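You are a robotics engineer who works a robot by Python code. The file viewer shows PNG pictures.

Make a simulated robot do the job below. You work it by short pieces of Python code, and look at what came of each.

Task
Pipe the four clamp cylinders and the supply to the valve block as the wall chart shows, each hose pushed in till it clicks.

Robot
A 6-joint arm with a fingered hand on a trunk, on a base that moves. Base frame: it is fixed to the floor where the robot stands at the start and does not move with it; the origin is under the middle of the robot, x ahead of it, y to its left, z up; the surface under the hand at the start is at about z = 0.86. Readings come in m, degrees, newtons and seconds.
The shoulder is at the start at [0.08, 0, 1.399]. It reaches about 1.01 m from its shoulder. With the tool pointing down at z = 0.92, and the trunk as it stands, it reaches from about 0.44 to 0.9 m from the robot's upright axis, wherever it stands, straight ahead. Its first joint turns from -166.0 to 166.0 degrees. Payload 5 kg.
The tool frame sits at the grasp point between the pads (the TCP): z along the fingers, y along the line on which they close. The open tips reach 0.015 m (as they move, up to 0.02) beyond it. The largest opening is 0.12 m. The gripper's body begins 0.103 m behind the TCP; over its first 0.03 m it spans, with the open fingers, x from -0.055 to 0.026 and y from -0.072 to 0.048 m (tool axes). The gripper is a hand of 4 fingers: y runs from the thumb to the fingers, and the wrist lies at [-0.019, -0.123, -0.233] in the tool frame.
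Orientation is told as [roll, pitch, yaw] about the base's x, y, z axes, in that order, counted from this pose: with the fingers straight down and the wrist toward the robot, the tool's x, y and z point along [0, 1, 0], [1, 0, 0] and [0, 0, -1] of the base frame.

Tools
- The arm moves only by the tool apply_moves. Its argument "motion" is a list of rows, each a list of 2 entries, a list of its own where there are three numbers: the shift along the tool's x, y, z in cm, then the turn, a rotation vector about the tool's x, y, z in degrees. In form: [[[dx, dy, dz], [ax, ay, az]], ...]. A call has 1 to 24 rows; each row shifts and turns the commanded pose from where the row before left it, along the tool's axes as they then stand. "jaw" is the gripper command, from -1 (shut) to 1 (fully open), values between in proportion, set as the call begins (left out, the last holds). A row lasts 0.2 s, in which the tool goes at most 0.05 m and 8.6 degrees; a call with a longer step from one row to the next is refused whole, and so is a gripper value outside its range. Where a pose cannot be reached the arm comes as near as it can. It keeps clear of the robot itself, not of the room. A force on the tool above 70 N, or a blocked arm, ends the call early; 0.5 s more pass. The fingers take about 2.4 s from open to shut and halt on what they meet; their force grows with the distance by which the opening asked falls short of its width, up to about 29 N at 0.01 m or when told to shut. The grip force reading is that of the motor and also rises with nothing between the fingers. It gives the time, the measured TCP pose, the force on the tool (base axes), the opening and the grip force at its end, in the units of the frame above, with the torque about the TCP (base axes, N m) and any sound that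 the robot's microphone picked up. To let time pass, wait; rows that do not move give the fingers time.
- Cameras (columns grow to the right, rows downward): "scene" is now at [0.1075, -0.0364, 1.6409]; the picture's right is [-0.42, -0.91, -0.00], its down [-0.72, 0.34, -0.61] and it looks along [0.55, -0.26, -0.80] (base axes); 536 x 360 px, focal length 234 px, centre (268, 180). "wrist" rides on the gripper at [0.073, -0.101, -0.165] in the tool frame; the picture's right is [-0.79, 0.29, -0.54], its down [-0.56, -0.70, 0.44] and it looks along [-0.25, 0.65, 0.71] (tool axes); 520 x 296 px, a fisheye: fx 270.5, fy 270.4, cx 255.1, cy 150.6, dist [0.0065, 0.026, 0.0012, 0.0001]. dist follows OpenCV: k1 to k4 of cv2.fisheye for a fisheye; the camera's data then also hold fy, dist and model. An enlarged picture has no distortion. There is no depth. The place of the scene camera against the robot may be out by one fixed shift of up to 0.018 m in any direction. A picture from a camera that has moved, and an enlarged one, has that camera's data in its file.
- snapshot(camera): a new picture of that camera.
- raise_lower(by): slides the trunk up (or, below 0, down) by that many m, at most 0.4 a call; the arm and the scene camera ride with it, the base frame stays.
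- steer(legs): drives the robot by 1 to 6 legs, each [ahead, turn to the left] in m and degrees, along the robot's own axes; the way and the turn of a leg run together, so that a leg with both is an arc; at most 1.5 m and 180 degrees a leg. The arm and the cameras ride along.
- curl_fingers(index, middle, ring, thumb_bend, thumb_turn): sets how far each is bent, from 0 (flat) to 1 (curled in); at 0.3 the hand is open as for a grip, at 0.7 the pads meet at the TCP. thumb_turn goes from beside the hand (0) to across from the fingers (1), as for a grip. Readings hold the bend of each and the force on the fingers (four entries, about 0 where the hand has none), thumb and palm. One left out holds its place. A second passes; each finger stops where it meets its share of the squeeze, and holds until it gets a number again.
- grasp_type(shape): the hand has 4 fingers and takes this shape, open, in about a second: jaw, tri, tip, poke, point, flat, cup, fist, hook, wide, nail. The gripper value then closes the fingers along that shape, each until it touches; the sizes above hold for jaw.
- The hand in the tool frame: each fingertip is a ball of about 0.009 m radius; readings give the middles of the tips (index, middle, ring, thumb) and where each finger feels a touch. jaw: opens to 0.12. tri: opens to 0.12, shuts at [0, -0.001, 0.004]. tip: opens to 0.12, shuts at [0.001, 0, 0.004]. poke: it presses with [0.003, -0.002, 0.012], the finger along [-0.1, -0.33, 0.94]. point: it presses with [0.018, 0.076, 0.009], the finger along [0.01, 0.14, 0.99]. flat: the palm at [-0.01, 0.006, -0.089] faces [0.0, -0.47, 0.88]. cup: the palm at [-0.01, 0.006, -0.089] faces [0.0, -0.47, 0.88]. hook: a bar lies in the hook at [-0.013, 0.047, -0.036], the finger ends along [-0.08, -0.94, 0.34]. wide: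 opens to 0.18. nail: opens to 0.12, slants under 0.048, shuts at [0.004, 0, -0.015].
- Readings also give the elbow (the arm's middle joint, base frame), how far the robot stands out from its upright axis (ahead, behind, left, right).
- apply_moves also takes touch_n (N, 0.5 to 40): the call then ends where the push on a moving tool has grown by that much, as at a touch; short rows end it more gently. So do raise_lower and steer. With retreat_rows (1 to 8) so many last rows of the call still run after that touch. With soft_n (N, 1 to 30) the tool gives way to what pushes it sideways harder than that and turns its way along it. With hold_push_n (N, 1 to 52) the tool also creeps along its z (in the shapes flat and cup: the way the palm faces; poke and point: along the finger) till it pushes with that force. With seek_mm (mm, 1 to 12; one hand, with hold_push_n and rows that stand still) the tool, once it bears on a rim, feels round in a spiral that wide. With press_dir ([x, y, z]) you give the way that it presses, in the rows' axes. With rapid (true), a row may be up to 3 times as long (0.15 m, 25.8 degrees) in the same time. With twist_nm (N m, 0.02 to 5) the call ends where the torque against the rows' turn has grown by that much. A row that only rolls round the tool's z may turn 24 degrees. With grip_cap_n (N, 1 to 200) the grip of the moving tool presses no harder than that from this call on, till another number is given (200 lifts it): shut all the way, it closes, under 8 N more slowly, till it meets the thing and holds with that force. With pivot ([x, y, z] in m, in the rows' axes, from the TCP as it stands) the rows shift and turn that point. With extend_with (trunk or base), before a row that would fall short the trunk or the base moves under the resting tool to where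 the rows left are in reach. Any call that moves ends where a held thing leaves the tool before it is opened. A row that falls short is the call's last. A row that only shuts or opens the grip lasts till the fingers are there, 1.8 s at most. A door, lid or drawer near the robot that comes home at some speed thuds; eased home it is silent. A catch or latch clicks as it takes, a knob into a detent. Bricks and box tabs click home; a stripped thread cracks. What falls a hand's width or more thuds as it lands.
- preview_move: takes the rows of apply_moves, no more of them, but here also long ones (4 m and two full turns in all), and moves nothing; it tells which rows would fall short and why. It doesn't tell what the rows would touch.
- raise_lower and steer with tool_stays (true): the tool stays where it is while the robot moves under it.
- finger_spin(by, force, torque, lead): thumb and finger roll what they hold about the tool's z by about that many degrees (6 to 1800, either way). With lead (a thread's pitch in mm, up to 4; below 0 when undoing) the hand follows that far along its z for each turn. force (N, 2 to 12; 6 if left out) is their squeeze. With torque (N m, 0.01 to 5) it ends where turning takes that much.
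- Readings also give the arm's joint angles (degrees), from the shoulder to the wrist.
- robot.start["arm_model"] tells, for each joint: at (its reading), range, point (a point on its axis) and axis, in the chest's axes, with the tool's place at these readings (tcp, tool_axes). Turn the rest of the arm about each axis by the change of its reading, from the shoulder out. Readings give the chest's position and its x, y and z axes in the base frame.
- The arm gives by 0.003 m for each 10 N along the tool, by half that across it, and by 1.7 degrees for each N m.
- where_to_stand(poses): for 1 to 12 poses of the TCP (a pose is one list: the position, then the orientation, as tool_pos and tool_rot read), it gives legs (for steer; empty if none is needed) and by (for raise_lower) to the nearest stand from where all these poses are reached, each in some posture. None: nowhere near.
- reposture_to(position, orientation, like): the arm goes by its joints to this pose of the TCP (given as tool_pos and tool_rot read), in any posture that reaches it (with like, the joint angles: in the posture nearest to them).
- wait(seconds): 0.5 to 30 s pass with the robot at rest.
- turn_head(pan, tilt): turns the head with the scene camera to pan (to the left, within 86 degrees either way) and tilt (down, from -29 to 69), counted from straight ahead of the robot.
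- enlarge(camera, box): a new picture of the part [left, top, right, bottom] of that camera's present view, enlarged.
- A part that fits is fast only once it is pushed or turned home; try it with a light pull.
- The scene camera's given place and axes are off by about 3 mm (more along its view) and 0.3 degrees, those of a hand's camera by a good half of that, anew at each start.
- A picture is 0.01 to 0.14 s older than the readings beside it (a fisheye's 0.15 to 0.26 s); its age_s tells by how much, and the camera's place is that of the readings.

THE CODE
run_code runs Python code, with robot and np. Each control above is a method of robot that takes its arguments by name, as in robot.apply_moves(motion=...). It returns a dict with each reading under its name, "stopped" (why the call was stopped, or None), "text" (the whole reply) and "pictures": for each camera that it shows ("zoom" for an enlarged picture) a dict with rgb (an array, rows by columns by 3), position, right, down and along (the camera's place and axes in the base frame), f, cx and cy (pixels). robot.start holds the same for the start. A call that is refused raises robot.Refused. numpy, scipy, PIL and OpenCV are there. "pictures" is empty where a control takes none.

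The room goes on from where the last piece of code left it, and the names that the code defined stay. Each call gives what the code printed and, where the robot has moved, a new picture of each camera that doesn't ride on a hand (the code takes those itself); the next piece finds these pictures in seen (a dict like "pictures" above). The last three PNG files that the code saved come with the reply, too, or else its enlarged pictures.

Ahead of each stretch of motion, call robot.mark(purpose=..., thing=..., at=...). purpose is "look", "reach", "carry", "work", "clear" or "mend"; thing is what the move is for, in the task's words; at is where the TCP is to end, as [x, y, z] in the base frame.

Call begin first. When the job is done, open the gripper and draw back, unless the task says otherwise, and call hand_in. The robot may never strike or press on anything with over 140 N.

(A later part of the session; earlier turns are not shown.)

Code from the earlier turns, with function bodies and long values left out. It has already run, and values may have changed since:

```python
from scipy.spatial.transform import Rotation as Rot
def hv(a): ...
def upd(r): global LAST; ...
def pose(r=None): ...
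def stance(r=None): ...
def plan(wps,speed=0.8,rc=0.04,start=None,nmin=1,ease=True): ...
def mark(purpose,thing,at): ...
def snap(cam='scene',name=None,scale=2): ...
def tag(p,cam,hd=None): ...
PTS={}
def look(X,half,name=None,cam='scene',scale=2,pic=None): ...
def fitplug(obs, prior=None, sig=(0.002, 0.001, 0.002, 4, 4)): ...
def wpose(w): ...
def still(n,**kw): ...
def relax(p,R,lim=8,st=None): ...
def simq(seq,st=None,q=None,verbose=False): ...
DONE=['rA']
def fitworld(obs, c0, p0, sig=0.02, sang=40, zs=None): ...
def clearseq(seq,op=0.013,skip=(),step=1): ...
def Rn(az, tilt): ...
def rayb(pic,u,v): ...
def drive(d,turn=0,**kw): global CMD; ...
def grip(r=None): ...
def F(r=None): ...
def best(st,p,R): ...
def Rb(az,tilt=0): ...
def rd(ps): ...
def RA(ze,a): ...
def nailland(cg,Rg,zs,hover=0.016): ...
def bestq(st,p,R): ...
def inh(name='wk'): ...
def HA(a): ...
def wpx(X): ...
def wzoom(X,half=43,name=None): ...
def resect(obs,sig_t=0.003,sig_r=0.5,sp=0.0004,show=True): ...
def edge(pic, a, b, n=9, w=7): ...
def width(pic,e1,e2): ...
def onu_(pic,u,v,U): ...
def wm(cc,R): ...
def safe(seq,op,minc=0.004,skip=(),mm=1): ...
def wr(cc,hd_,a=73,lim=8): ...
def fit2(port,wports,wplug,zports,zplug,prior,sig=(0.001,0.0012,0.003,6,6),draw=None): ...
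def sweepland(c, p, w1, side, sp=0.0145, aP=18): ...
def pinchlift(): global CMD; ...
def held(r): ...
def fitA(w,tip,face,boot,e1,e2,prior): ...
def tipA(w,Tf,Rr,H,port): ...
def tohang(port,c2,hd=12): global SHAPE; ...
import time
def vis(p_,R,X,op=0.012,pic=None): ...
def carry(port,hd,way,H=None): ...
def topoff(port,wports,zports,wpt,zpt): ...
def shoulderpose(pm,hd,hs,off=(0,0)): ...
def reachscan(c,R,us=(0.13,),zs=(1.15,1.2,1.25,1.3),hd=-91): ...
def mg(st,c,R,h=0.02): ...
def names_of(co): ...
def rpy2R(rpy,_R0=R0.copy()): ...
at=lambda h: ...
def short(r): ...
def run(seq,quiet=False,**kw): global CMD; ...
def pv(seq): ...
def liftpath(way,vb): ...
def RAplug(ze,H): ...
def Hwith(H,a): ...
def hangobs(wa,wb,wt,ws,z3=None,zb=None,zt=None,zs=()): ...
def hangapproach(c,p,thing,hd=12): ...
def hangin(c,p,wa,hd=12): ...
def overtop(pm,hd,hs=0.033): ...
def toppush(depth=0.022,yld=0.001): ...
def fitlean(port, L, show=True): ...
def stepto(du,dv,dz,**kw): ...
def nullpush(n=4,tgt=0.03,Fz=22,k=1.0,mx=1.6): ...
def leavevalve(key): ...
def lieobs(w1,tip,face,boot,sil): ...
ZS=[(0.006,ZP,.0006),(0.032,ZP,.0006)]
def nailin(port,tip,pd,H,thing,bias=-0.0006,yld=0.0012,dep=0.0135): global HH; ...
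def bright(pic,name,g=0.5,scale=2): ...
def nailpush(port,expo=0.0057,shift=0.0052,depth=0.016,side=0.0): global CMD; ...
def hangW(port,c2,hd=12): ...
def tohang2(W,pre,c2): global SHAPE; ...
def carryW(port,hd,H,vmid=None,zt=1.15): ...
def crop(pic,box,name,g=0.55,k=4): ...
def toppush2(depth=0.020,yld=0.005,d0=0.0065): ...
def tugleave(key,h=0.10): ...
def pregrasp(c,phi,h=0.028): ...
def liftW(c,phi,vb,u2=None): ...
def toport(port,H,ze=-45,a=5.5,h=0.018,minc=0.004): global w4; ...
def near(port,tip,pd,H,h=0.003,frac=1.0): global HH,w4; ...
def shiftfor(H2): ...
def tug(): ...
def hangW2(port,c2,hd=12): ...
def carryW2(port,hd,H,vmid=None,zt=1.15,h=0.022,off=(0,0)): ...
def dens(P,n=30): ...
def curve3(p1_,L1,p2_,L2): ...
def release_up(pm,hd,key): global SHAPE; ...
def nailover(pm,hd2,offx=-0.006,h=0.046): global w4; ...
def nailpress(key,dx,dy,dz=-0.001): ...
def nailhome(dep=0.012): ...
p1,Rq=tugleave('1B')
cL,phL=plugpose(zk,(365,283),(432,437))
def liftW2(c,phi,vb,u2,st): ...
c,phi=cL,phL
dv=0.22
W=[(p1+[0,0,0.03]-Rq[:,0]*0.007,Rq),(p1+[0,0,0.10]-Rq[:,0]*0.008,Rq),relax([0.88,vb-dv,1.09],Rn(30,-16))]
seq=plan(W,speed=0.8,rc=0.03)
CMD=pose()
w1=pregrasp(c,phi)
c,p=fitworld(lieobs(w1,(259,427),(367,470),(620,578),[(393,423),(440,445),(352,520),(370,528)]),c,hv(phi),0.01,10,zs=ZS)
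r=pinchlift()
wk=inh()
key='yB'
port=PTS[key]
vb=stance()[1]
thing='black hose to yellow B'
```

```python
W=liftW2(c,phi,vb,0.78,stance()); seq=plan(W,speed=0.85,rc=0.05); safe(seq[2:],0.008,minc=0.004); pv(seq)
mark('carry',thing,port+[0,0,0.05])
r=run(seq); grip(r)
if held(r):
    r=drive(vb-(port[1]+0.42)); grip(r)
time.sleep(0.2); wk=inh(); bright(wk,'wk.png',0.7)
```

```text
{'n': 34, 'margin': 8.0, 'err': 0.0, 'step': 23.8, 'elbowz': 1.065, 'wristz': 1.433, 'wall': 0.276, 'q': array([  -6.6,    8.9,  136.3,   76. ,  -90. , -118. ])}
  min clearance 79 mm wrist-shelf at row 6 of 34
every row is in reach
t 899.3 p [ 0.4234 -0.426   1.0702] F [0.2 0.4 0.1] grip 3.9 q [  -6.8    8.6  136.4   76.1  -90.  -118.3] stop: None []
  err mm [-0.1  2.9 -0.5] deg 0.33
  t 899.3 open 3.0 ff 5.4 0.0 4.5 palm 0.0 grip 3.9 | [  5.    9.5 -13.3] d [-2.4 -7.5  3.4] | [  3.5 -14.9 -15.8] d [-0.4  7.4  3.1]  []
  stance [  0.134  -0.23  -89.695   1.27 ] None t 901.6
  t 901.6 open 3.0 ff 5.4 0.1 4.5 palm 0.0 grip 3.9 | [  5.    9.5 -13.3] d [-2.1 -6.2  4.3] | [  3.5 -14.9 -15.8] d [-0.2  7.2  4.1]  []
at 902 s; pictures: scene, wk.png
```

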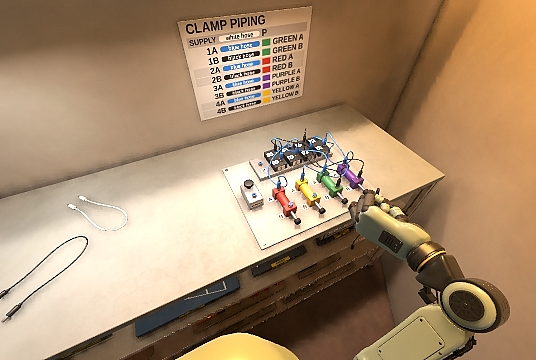

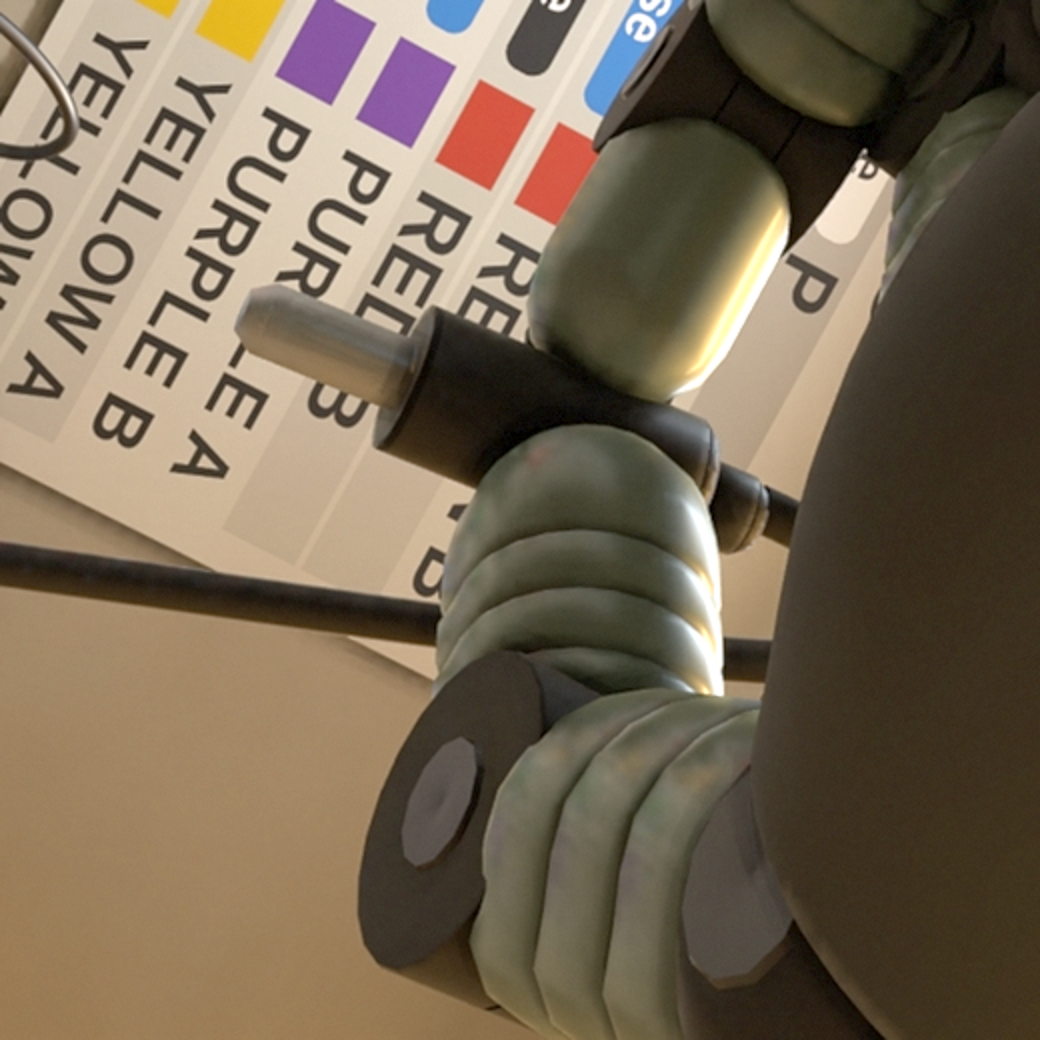

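```python
H=fitA(wk,(247,318),(405,377),(757,517),((442,309),(520,342)),((386,453),(468,486)),HA(7))
r=toport(port,H,h=0.012); wa=wzoom(port+[0,0,0.024],54,'wa.png'); bright(wa,'wa.png',0.7)
wb=wzoom(PTS['rB'],25,'wb.png'); bright(wb,'wb.png',0.6,1); wc=wzoom(PTS['gB'],25,'wc.png'); bright(wc,'wc.png',0.6,1)
```

```text
C [ 0.0052 -0.0023 -0.0101] a 171.3 yaw -7.2 res [-0.9  0.2 -0.  -0.3 -1.8  0.2 -1.3  0.8 -0.   1.1 -0.7 -0.   0.2 -0.1  0.5 -0.5  0.1 -0.2 -0.   0.2]
   dist by size 0.1949 model 0.1954
{'n': 8, 'margin': 11.1, 'err': 0.0, 'step': 8.0, 'elbowz': 9.0, 'wristz': 1.119, 'wall': 0.377, 'q': array([ -36.7,   -0.4,  118.7,   64.8,  -51.8, -133.8])}
  min clearance 32 mm ttip-yBfit at row 7 of 8
every row is in reach
t 906.4 p [ 0.6003 -0.665   0.9648] F [ 0.9 -0.4 -0.8] grip 4.0 q [ -36.7   -0.4  118.9   64.8  -52.  -133.6] stop: None []
  err mm [ 0.1 -0.1  0.7] deg 0.28
  t 906.4 open 3.5 ff 4.6 0.0 4.2 palm 0.0 grip 4.0 | [  5.    9.5 -13.3] d [-1.8 -6.8  4.2] | [  4.7 -15.3 -16.1] d [-1.9  8.3  5.2]  []
at 908 s; pictures: scene, wa.png, wb.png, wc.png
```

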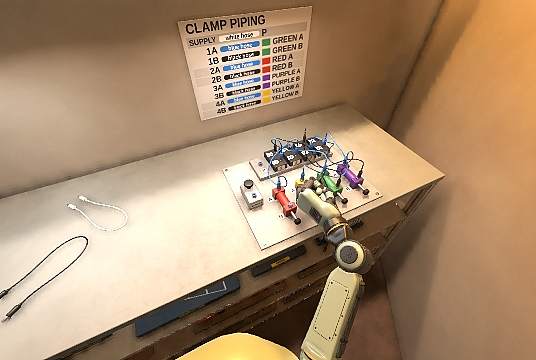

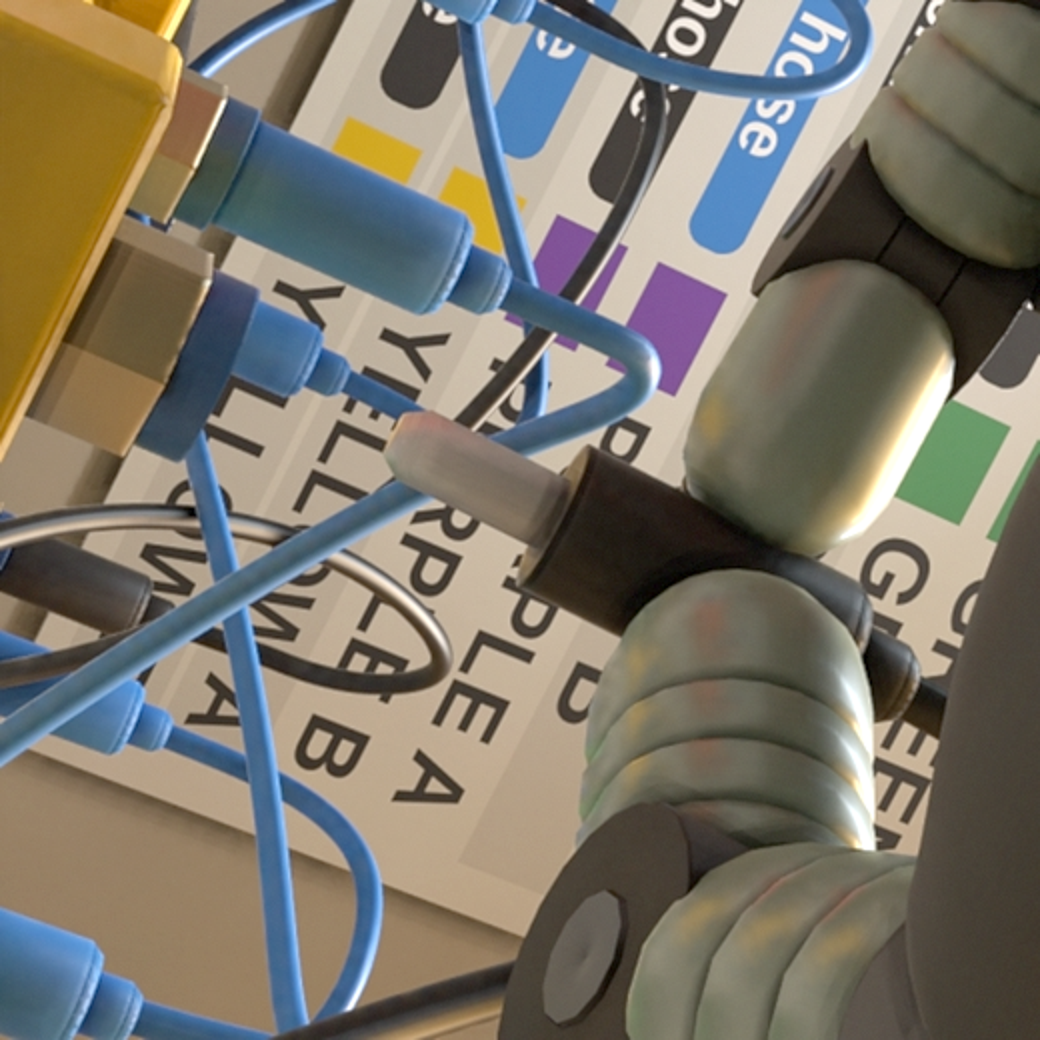

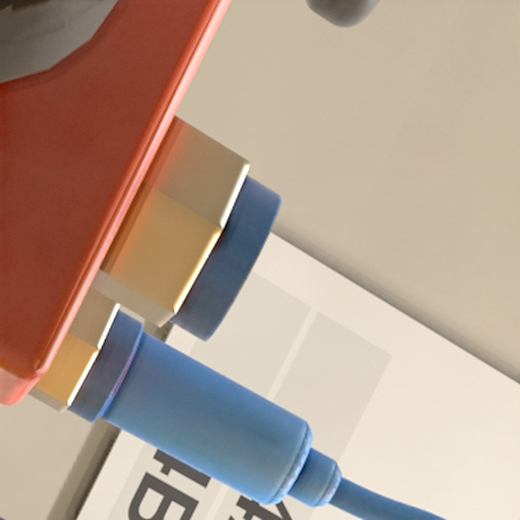

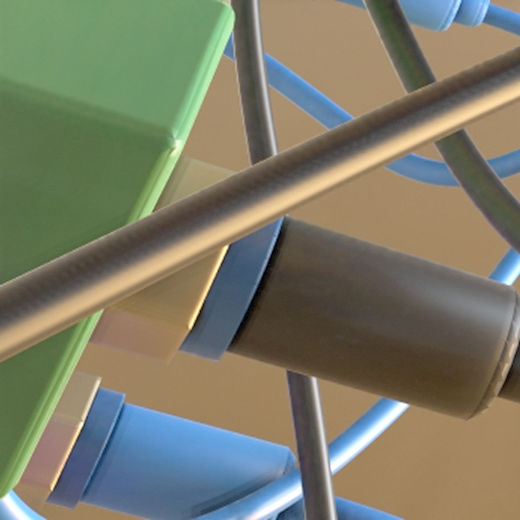

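```python
Tf,Rr=resect([(wa,'yB',219.5,375.5),(wa,'yA',232,170.5),(wb,'rB',490,538),(wb,'rA',237,745),(wc,'gB',509,561),(wc,'pA',201,900)])
H=fitA(wa,(398,438),(553,517),(909,693),((597,450),(682,493)),((530,592),(612,632)),H)
tip,pd=tipA(wa,Tf,Rr,H,port)
r=near(port,tip,pd,H,frac=0.6); wa=wzoom(port+[0,0,0.02],50,'wa.png'); bright(wa,'wa.png',0.7)
wb=wzoom(PTS['rB'],25,'wb.png'); bright(wb,'wb.png',0.6,1); wc=wzoom(PTS['gB'],25,'wc.png'); bright(wc,'wc.png',0.6,1)
```

```text
cam shift mm [-0.2  1.7  1.9] sd [0.6 0.7 0.8] rot deg [-0.23  0.08 -0.31] res [0.5 0.3 0.2 0.1 0.4 0.1]
C [ 0.0056 -0.0025 -0.0096] a 171.9 yaw -2.1 res [-0.2 -0.1  0.2  0.1  1.3 -0.1 -1.   0.6  0.6  1.3 -0.7  0.1 -0.3  0.3  0.1  0.2  0.1 -0.6  0.2  0.3]
   dist by size 0.1922 model 0.1960
tip-port [ 1.7  0.2 14. ] dir [ 0.091  0.03  -0.995]
{'n': 2, 'margin': 28.1, 'err': 0.0, 'step': 1.8, 'elbowz': 9.0, 'wristz': 0.991, 'wall': 0.497, 'q': array([ -37.2,   -0.3,  118.9,   61.3,  -53.3, -132.8])}
  min clearance 22 mm ttip-yBfit at row 1 of 2
t 908.7 p [ 0.6008 -0.6636  0.9533] F [ 0.2 -0.  -1.1] grip 3.9 q [ -37.1   -0.3  119.    61.5  -53.6 -133. ] stop: None []
  err mm [0.5 0.8 0.5] deg 0.14
  t 908.7 open 3.5 ff 4.8 0.1 4.3 palm 0.1 grip 3.9 | [  5.    9.5 -13.3] d [-2.5 -6.6  4.5] | [  4.7 -15.3 -16.1] d [-1.7  6.8  6.4]  []
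at 909 s; pictures: scene, wa.png, wb.png, wc.png
```

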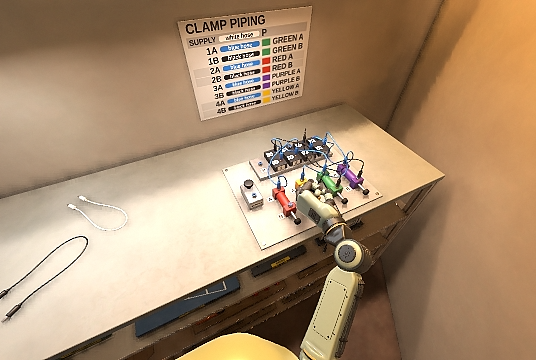

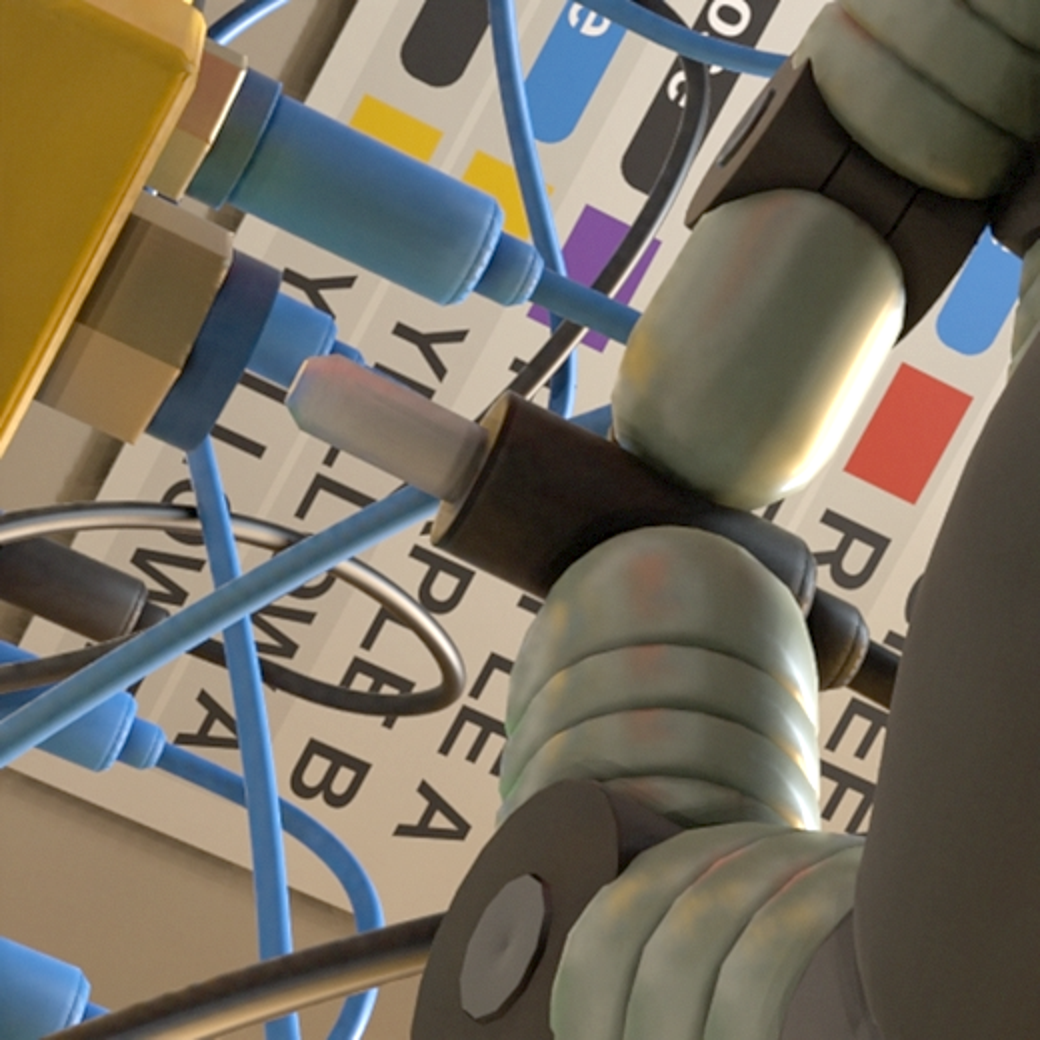

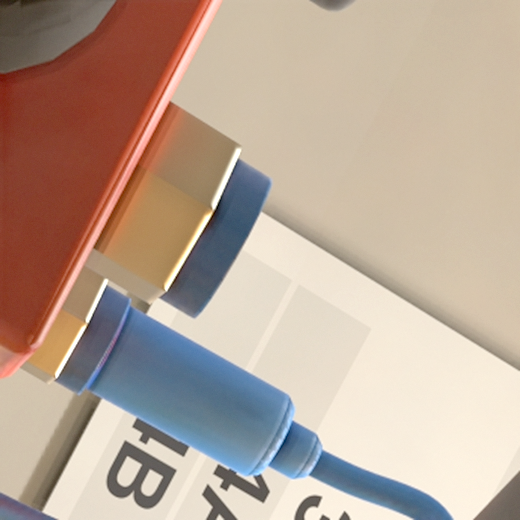

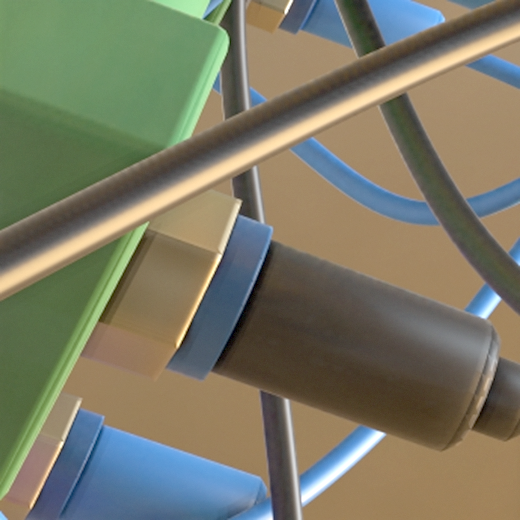

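```python
Tf,Rr=resect([(wa,'yB',238,362),(wa,'yA',250.5,147),(wb,'rB',468,499),(wb,'rA',211,692),(wc,'gB',476,607)])
H1=fitA(wa,(299,383),(472,468),(856,659),((520,396),(608,440)),((446,550),(538,595)),HA(7))
tip,pd=tipA(wa,Tf,Rr,H1,port)
H=fitA(wa,(299,383),(472,468),(856,659),((520,396),(608,440)),((446,550),(538,595)),H)
tip,pd=tipA(wa,Tf,Rr,H,port)
d1=rayb(wa,282,271)[1]; d2=rayb(wa,194,453)[1]; o=rayb(wa,0,0)[0]; print('collar dist by size',0.01426/np.linalg.norm(d1-d2),'model',np.linalg.norm(Tf(o)-port), 'view dir',d1); print(HA(7))
```

```text
cam shift mm [0.4 1.  2.8] sd [0.6 1.  0.9] rot deg [-0.01 -0.08 -0.32] res [0.4 0.2 0.2 0.1 0.2]
C [ 0.0058 -0.0027 -0.0099] a 171.4 yaw -1.9 res [-0.9 -0.2  0.2 -0.3 -0.5 -0.1 -0.8  0.5 -0.   0.8 -0.5  0.1  0.   0.  -0.6  0.3  0.2  0.   0.1 -0. ]
   dist by size 0.1951 model 0.1956
tip-port [0.1 0.2 4. ] dir [ 0.047  0.007 -0.999]
C [ 0.0056 -0.0024 -0.0094] a 171.0 yaw -1.7 res [-0.1  0.1  0.  -0.2  0.1 -0.1 -0.7  0.4 -0.   0.8 -0.5  0.1 -0.1  0.1 -0.5  0.4  0.3  0.1  0.2  0. ]
   dist by size 0.1951 model 0.1963
tip-port [ 0.9 -0.1  4.2] dir [ 0.056  0.005 -0.998]
collar dist by size 0.1943097633518765 model 0.1924199117911039 view dir [ 0.972  -0.2102  0.1054]
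(array([ 0.0055, -0.0025, -0.0118]), array([0.9925, 0.    , 0.1219]))
at 909 s; pictures: none, as the robot has not moved
```

```python
r=nailin(port,tip+[-0.0005,0,0],pd,H,thing); w4=tag(snap('wrist'),'wrist'); wa=wzoom(port+[0,0,0.015],45,'wa.png'); bright(wa,'wa.png',0.7)
```

```text
t 910.6 p [ 0.599  -0.6623  0.9404] F [0.9 0.2 5. ] grip 8.9 q [ -36.9   -1.3  117.7   63.2  -52.6 -135.7] stop: None []
  err mm [0.8 2.1 2.8] deg 0.35
  t 910.6 open 3.4 ff 8.8 0.0 8.9 palm 0.1 grip 8.9 | [  5.    9.5 -13.3] d [-2.6 -5.6  4.6] | [  1.9 -13.7 -16.3] d [0.7 6.4 6.8]  []
[0.9 0.2 5. ] tip depth 0.008718471366546132
at 911 s; pictures: scene, wa.png
```

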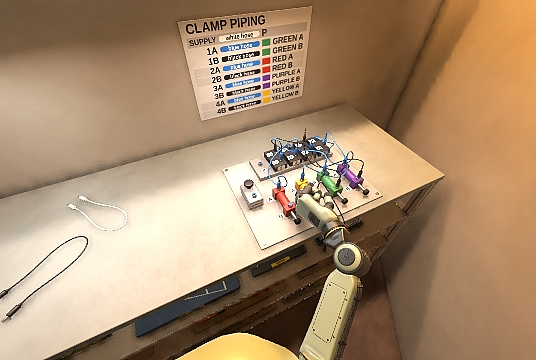

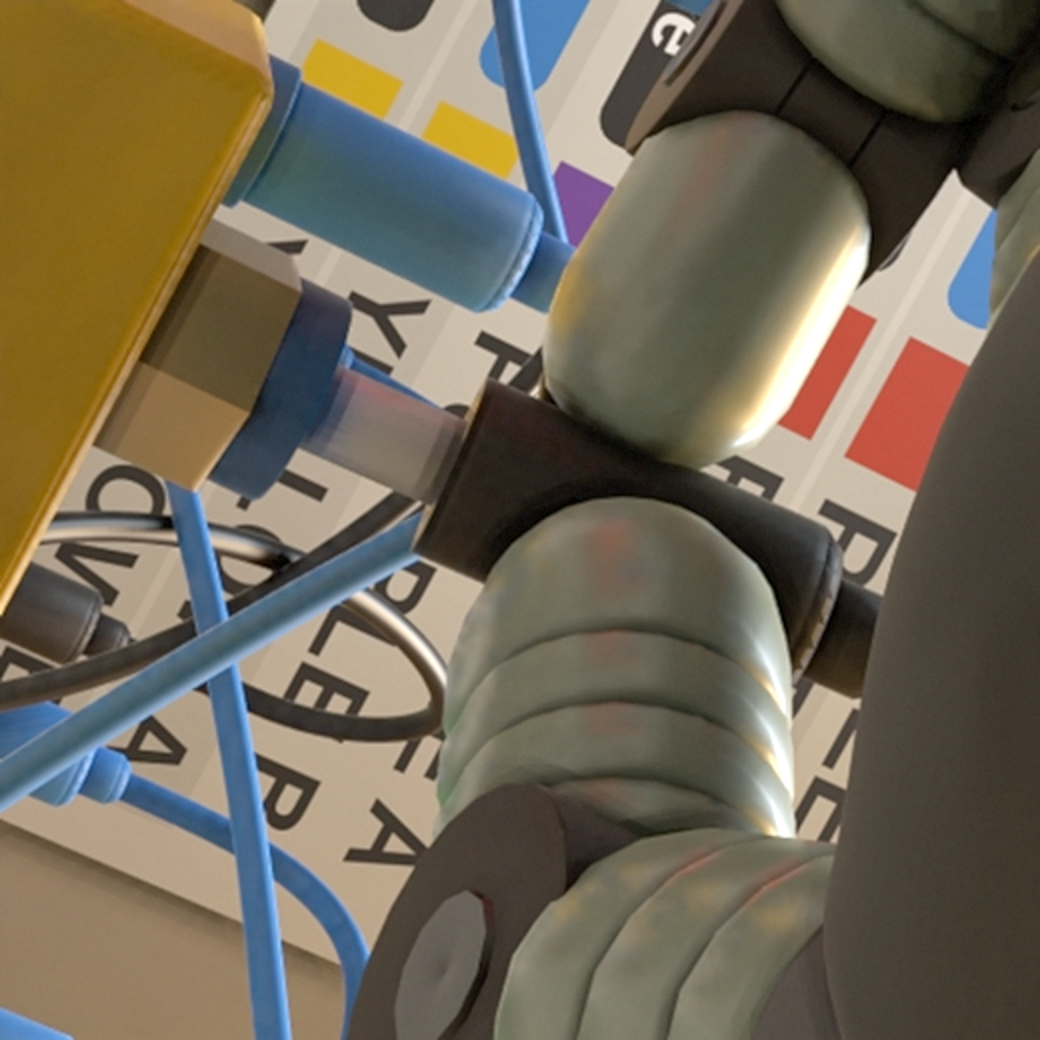

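```python
H2=fitplug([(wa,wpose(wa),'pt',452,466,0.032),(wa,wpose(wa),'pt',305,400,0.0425)]+[(wa,wpose(wa),'sil',*q,0.0061) for q in [(497,381),(540,399),(720,474),(815,519),(425,558),(478,582)]],prior=(H[0]-H[1]*0.004,H[1]),sig=(0.002,0.001,0.003,6,4))
tip2,pd2=tipA(wa,Tf,Rr,H2,port); crop(wa,(230,260,560,600),'ca.png',g=0.5,k=3)
```

```text
C [ 0.0008 -0.0023 -0.0109] a 168.7 yaw -4.0 res [ 0.4 -0.  -0.3 -0.4 -0.6  0.3 -0.1  0.1 -0.3  0.1 -0.1 -0.   0.1  0.7 -0.1  0.2  0.5]
tip-port [-1.  -0.1 -2.5] dir [ 0.056 -0.052 -0.997]
at 911 s; pictures: ca.png
```

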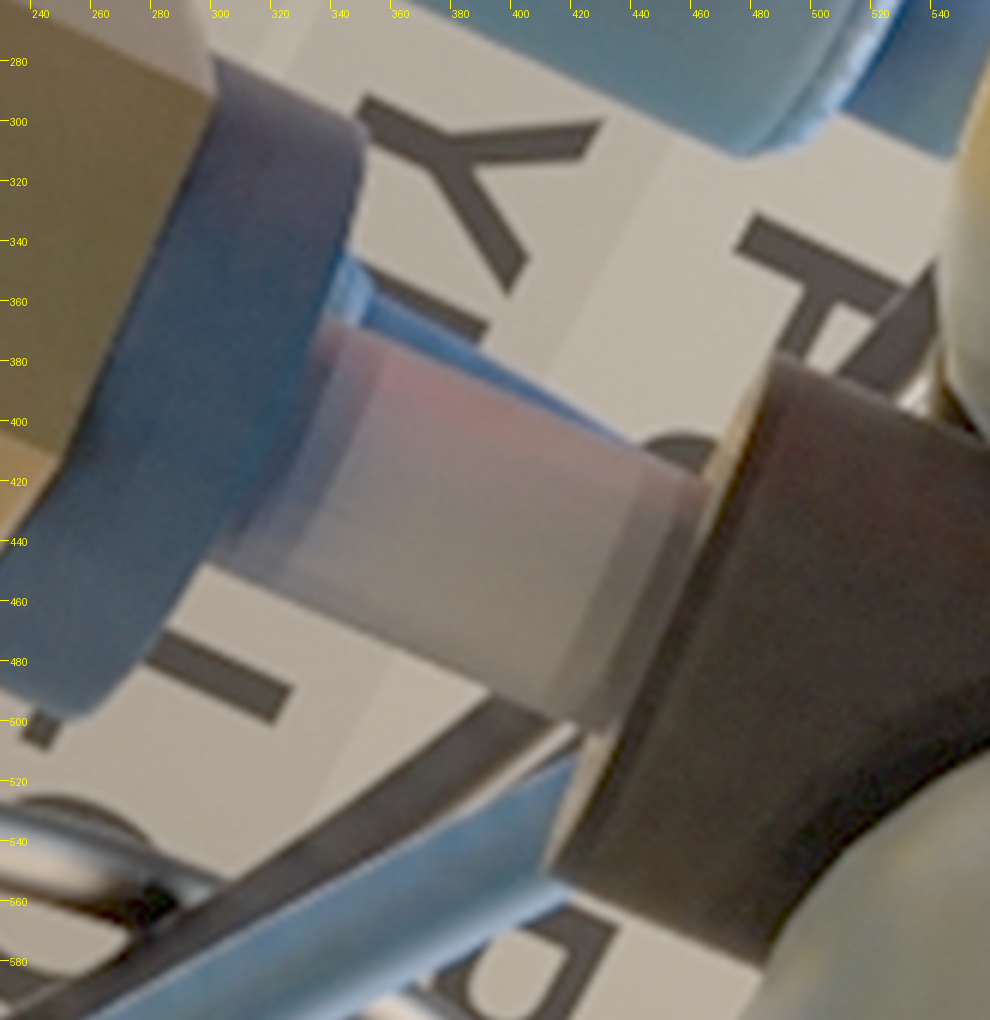

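```python
def swing(port,deg,dirv,down=0.001,n=4,shift=0.0):
    dirv=np.array(dirv,float); dirv/=np.linalg.norm(dirv); ax=np.cross([0,0,1.],dirv); p0_,R0_=CMD[0].copy(),CMD[1]; piv=port+(CMD[0]-pose()[0]); seq=[]
    for t in np.linspace(0,1,n+1)[1:]:
        dR=Rot.from_rotvec(ax*np.radians(deg)*t).as_matrix(); seq.append((piv+dR@(p0_-piv)+dirv*shift*t+[0,0,-down*t],dR@R0_))
    safe(seq,0.008,minc=0.002,skip=[('*',key)]); za=pose()[0][2]; r=run(seq+[seq[-1]],quiet=True); grip(r); print(F(r),'down',za-pose()[0][2]); return r
r=swing(port,3.5,[0.97,-0.24,0],down=0.0005,shift=0.0012); time.sleep(0.2)
w4=tag(snap('wrist'),'wrist'); wa=wzoom(port+[0,0,0.015],45,'wa.png'); bright(wa,'wa.png',0.6)
```

```text
{'n': 4, 'margin': 28.6, 'err': 0.0, 'step': 1.4, 'elbowz': 9.0, 'wristz': 0.991, 'wall': 0.498, 'q': array([ -37.5,    0.2,  118.4,   57.9,  -55.4, -130.5])}
  min clearance 20 mm index-rBfit at row 0 of 4
  t 911.7 open 3.2 ff 9.5 0.1 9.2 palm 0.0 grip 8.8 | [  5.    9.5 -13.3] d [-3.6 -5.9  5.5] | [  1.9 -13.7 -16.3] d [-0.8  6.3  6. ]  []
[0.1 0.4 4.2] down 0.00029999999999996696
at 912 s; pictures: scene, wa.png
```

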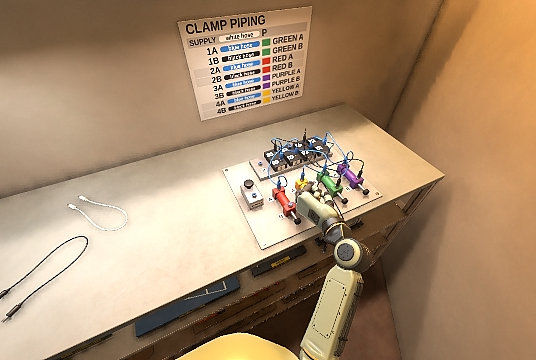

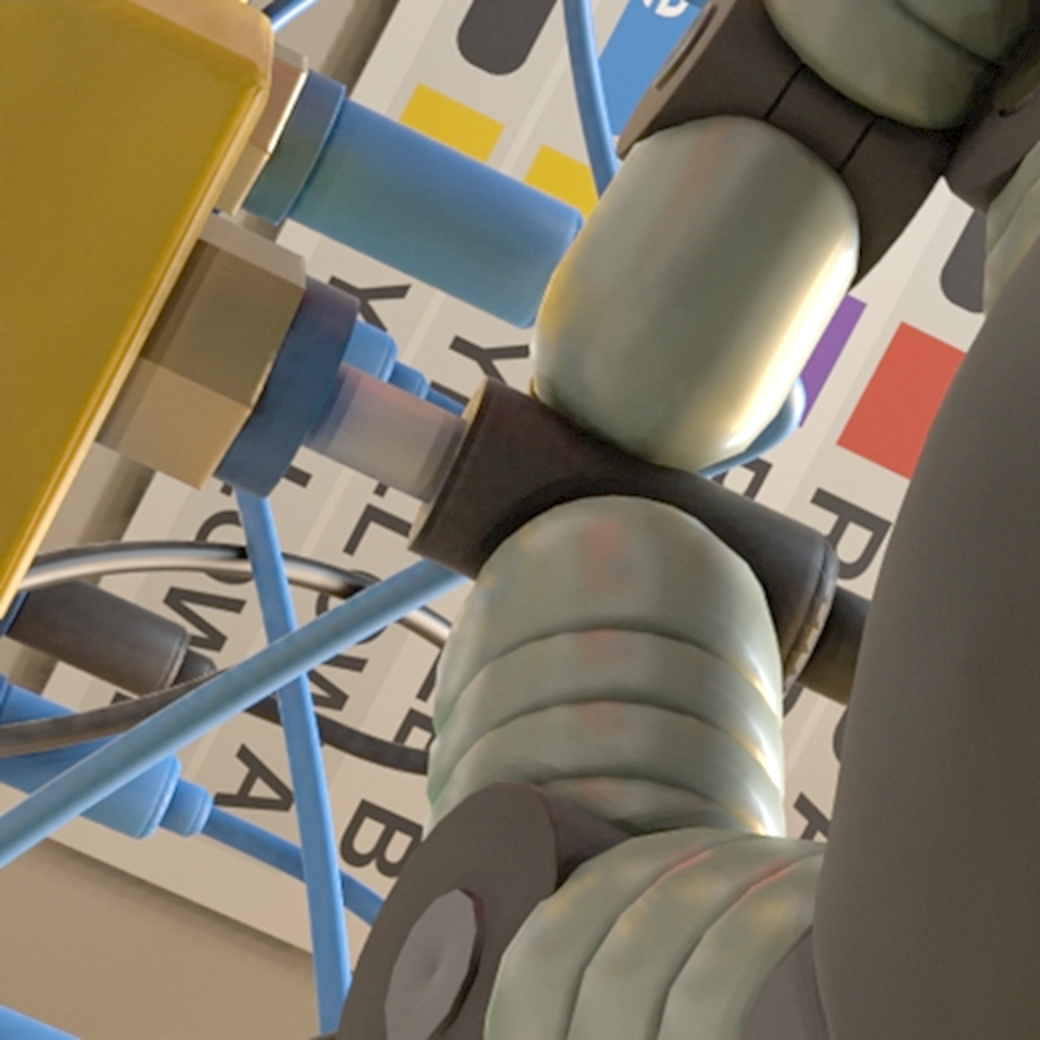

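```python
H2=fitplug([(wa,wpose(wa),'pt',449,465,0.032),(wa,wpose(wa),'pt',311,398,0.042)]+[(wa,wpose(wa),'sil',*q,0.0061) for q in [(495,380),(530,396),(720,481),(810,524),(422,555),(470,579)]],prior=H2,sig=(0.002,0.001,0.003,6,4))
sh,sd_=shiftfor(H2)
r=nailpush(port,expo=0.0098,shift=max(0.0055,sh+0.0006),depth=0.021,side=sd_*0.7); 
if not r.get('heard'): print('no snap')
r2=still(1); time.sleep(0.3)
w4=tag(snap('wrist'),'wrist'); wa=wzoom(port+[0,0,0.015],45,'wa.png'); bright(wa,'wa.png',0.7)
z1=look(np.array([0.48,-0.71,0.72]),60,'z1.png'); bright(z1,'z1.png',0.6)
```

```text
C [ 0.0004 -0.0023 -0.0112] a 169.8 yaw -3.2 res [ 0.1 -0.1 -0.1  0.2  0.2  0.4 -0.1  0.2 -0.4  0.1 -0.2 -0.1 -0.1  0.3 -0.  -0.1  0.4]
top 0.004740431737905496 -0.0007997011338208031 port 0.005075824146131553 -0.0011901773330167864
  t 912.8 open 18.8 ff 0.0 0.1 0.0 palm 0.1 grip 0.1 | [  3.9  17.9 -13.4] | [  1.4 -21.4 -16. ]  []
rise 0.024354773708773925
  t 916.1 open 0.1 ff 0.0 0.1 0.0 palm 0.0 grip 5.2 | [  6.5   4.7 -14.7] | [  2.3 -11.5 -16.6]  []
t 918.0 p [ 0.605  -0.6679  0.955 ] F [ 4.1  1.4 19.6] grip 12.2 q [ -37.7    1.7  119.3   56.6  -56.3 -128. ] stop: None [('heard', 'snap')]
  err mm [ 1.1  1.4 11.5] deg 0.50
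  t 918.0 open 0.1 ff 15.4 0.1 0.5 palm 0.0 grip 12.2 | [  8.6   4.8 -15.4] d [ 4.5 -5.2  4.2] | [  3.7  -9.8 -16. ] d [8.4 1.3 2.6]  [('heard', 'snap')]
[ 4.1  1.4 19.6] descended 0.009454773708774011
at 918 s; pictures: scene, wa.png, z1.png
```

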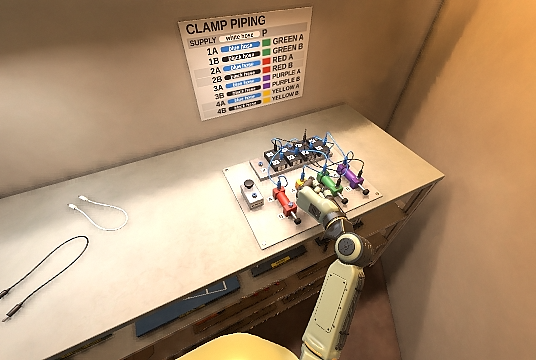

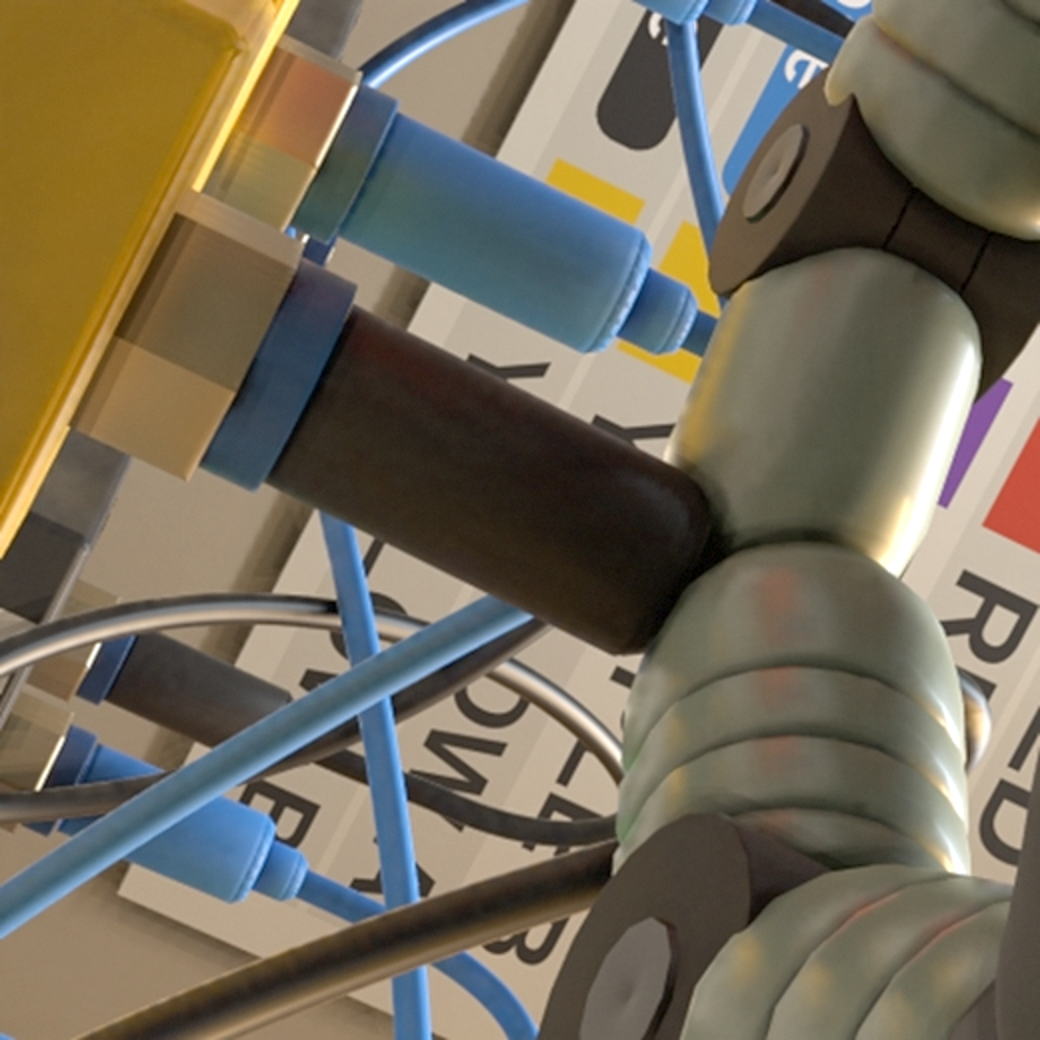

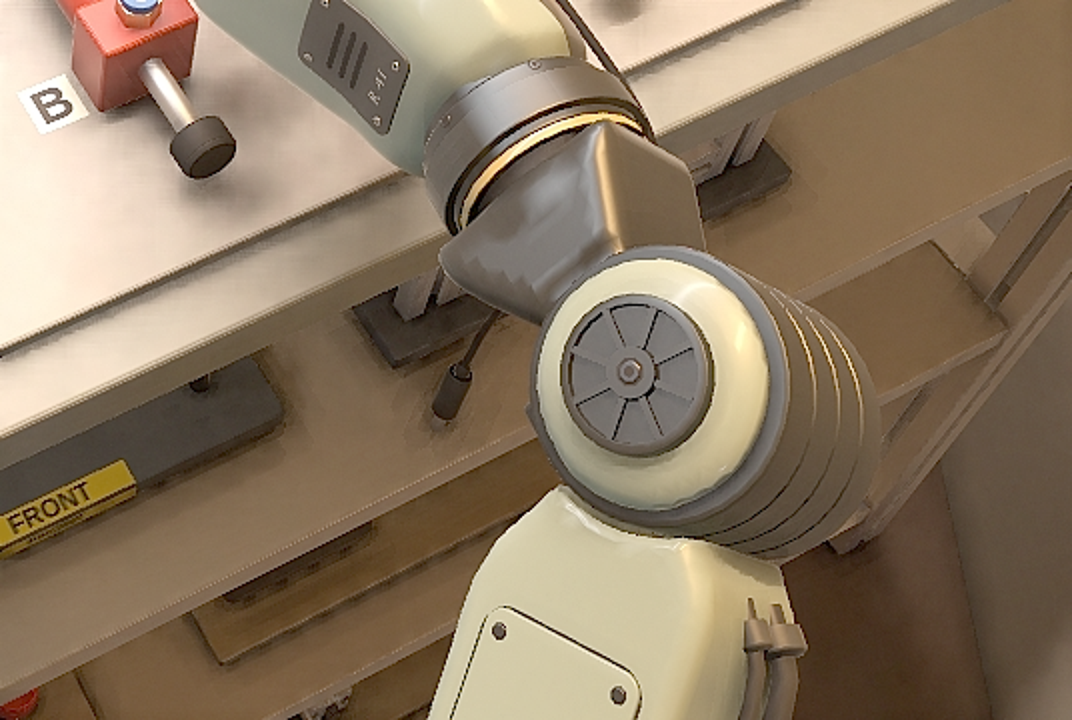

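```python
DONE.append('yB')
for U in (0.47,0.48,0.49,0.5,0.51): print(onu_(z1,452,392,U))
c2=onu_(z1,452,392,0.495)
pre,W=hangW2(port,c2); W[-1]=(W[-1][0]+[-0.005,0,0],W[-1][1]); seq=plan(W,speed=0.85,rc=0.04,start=pre[-1]); print(simq(seq[2:])); clearseq(seq[2:],0.03,())
```

```text
[ 0.47   -0.6517  0.7584]
[ 0.48   -0.6653  0.7287]
[ 0.49  -0.679  0.699]
[ 0.5    -0.6926  0.6693]
[ 0.51   -0.7062  0.6396]
{'n': 22, 'margin': 2.1, 'err': 0.0, 'step': 15.0, 'elbowz': 9.0, 'wristz': 1.085, 'wall': 0.434, 'q': array([-21.2,  -8.6, 112.5,  19.6, -61.7,  17.1])}
  min clearance 49 mm itip-yBplug at row 0 of 22
at 918 s; pictures: none, as the robot has not moved
```

```python
c2=onu_(z1,452,392,0.505)
def hangW2(port,c2,hd=12):
    pre,W=hangW(port,c2,hd); vb=stance()[1]
    W[1]=(np.array([0.51,min(port[1]+0.03,vb-0.41),0.995]),W[1][1]); W[2]=(np.array([0.41,min(c2[1]+0.01,vb-0.475),0.90]),W[2][1]); W[3]=(np.array([min(W[3][0][0],0.41),W[3][0][1],W[3][0][2]]),W[3][1]); return pre,W
pre,W=hangW2(port,c2); seq=plan(W,speed=0.85,rc=0.04,start=pre[-1]); safe(seq[2:],0.03,minc=0.01)
tug(); pre,W=hangW2(port,c2)
r=tohang2(W,pre,c2); print(r['stopped']); time.sleep(0.5)
w4=tag(snap('wrist'),'wrist'); bright(w4,'w4.png',0.6); wa=wzoom(c2,36,'wa.png'); bright(wa,'wa.png',0.6)
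z3=look(c2,22,'z3.png'); bright(z3,'z3.png',0.6)
```

```text
{'n': 22, 'margin': 4.8, 'err': 0.0, 'step': 14.8, 'elbowz': 9.0, 'wristz': 1.076, 'wall': 0.426, 'q': array([-21.1,  -6.9, 105.9,  20.6, -57.1,  15.1])}
  min clearance 46 mm itip-yBplug at row 0 of 22
pull [ 0.8  0.3 -7.2]
{'n': 22, 'margin': 4.4, 'err': 0.0, 'step': 13.6, 'elbowz': 9.0, 'wristz': 1.076, 'wall': 0.426, 'q': array([-20.6,  -7.2, 106.4,  21. , -57.4,  14.5])}
  min clearance 47 mm itip-yBplug at row 0 of 22
t 926.3 p [ 0.411  -0.7081  0.6858] F [ 0.6 -0.8  0.4] grip 0.1 q [-21.1  -7.3 106.6  20.7 -57.3  15.2] stop: None []
  err mm [1.  1.3 1.3] deg 0.23
None
at 927 s; pictures: scene, w4.png, wa.png, z3.png
```

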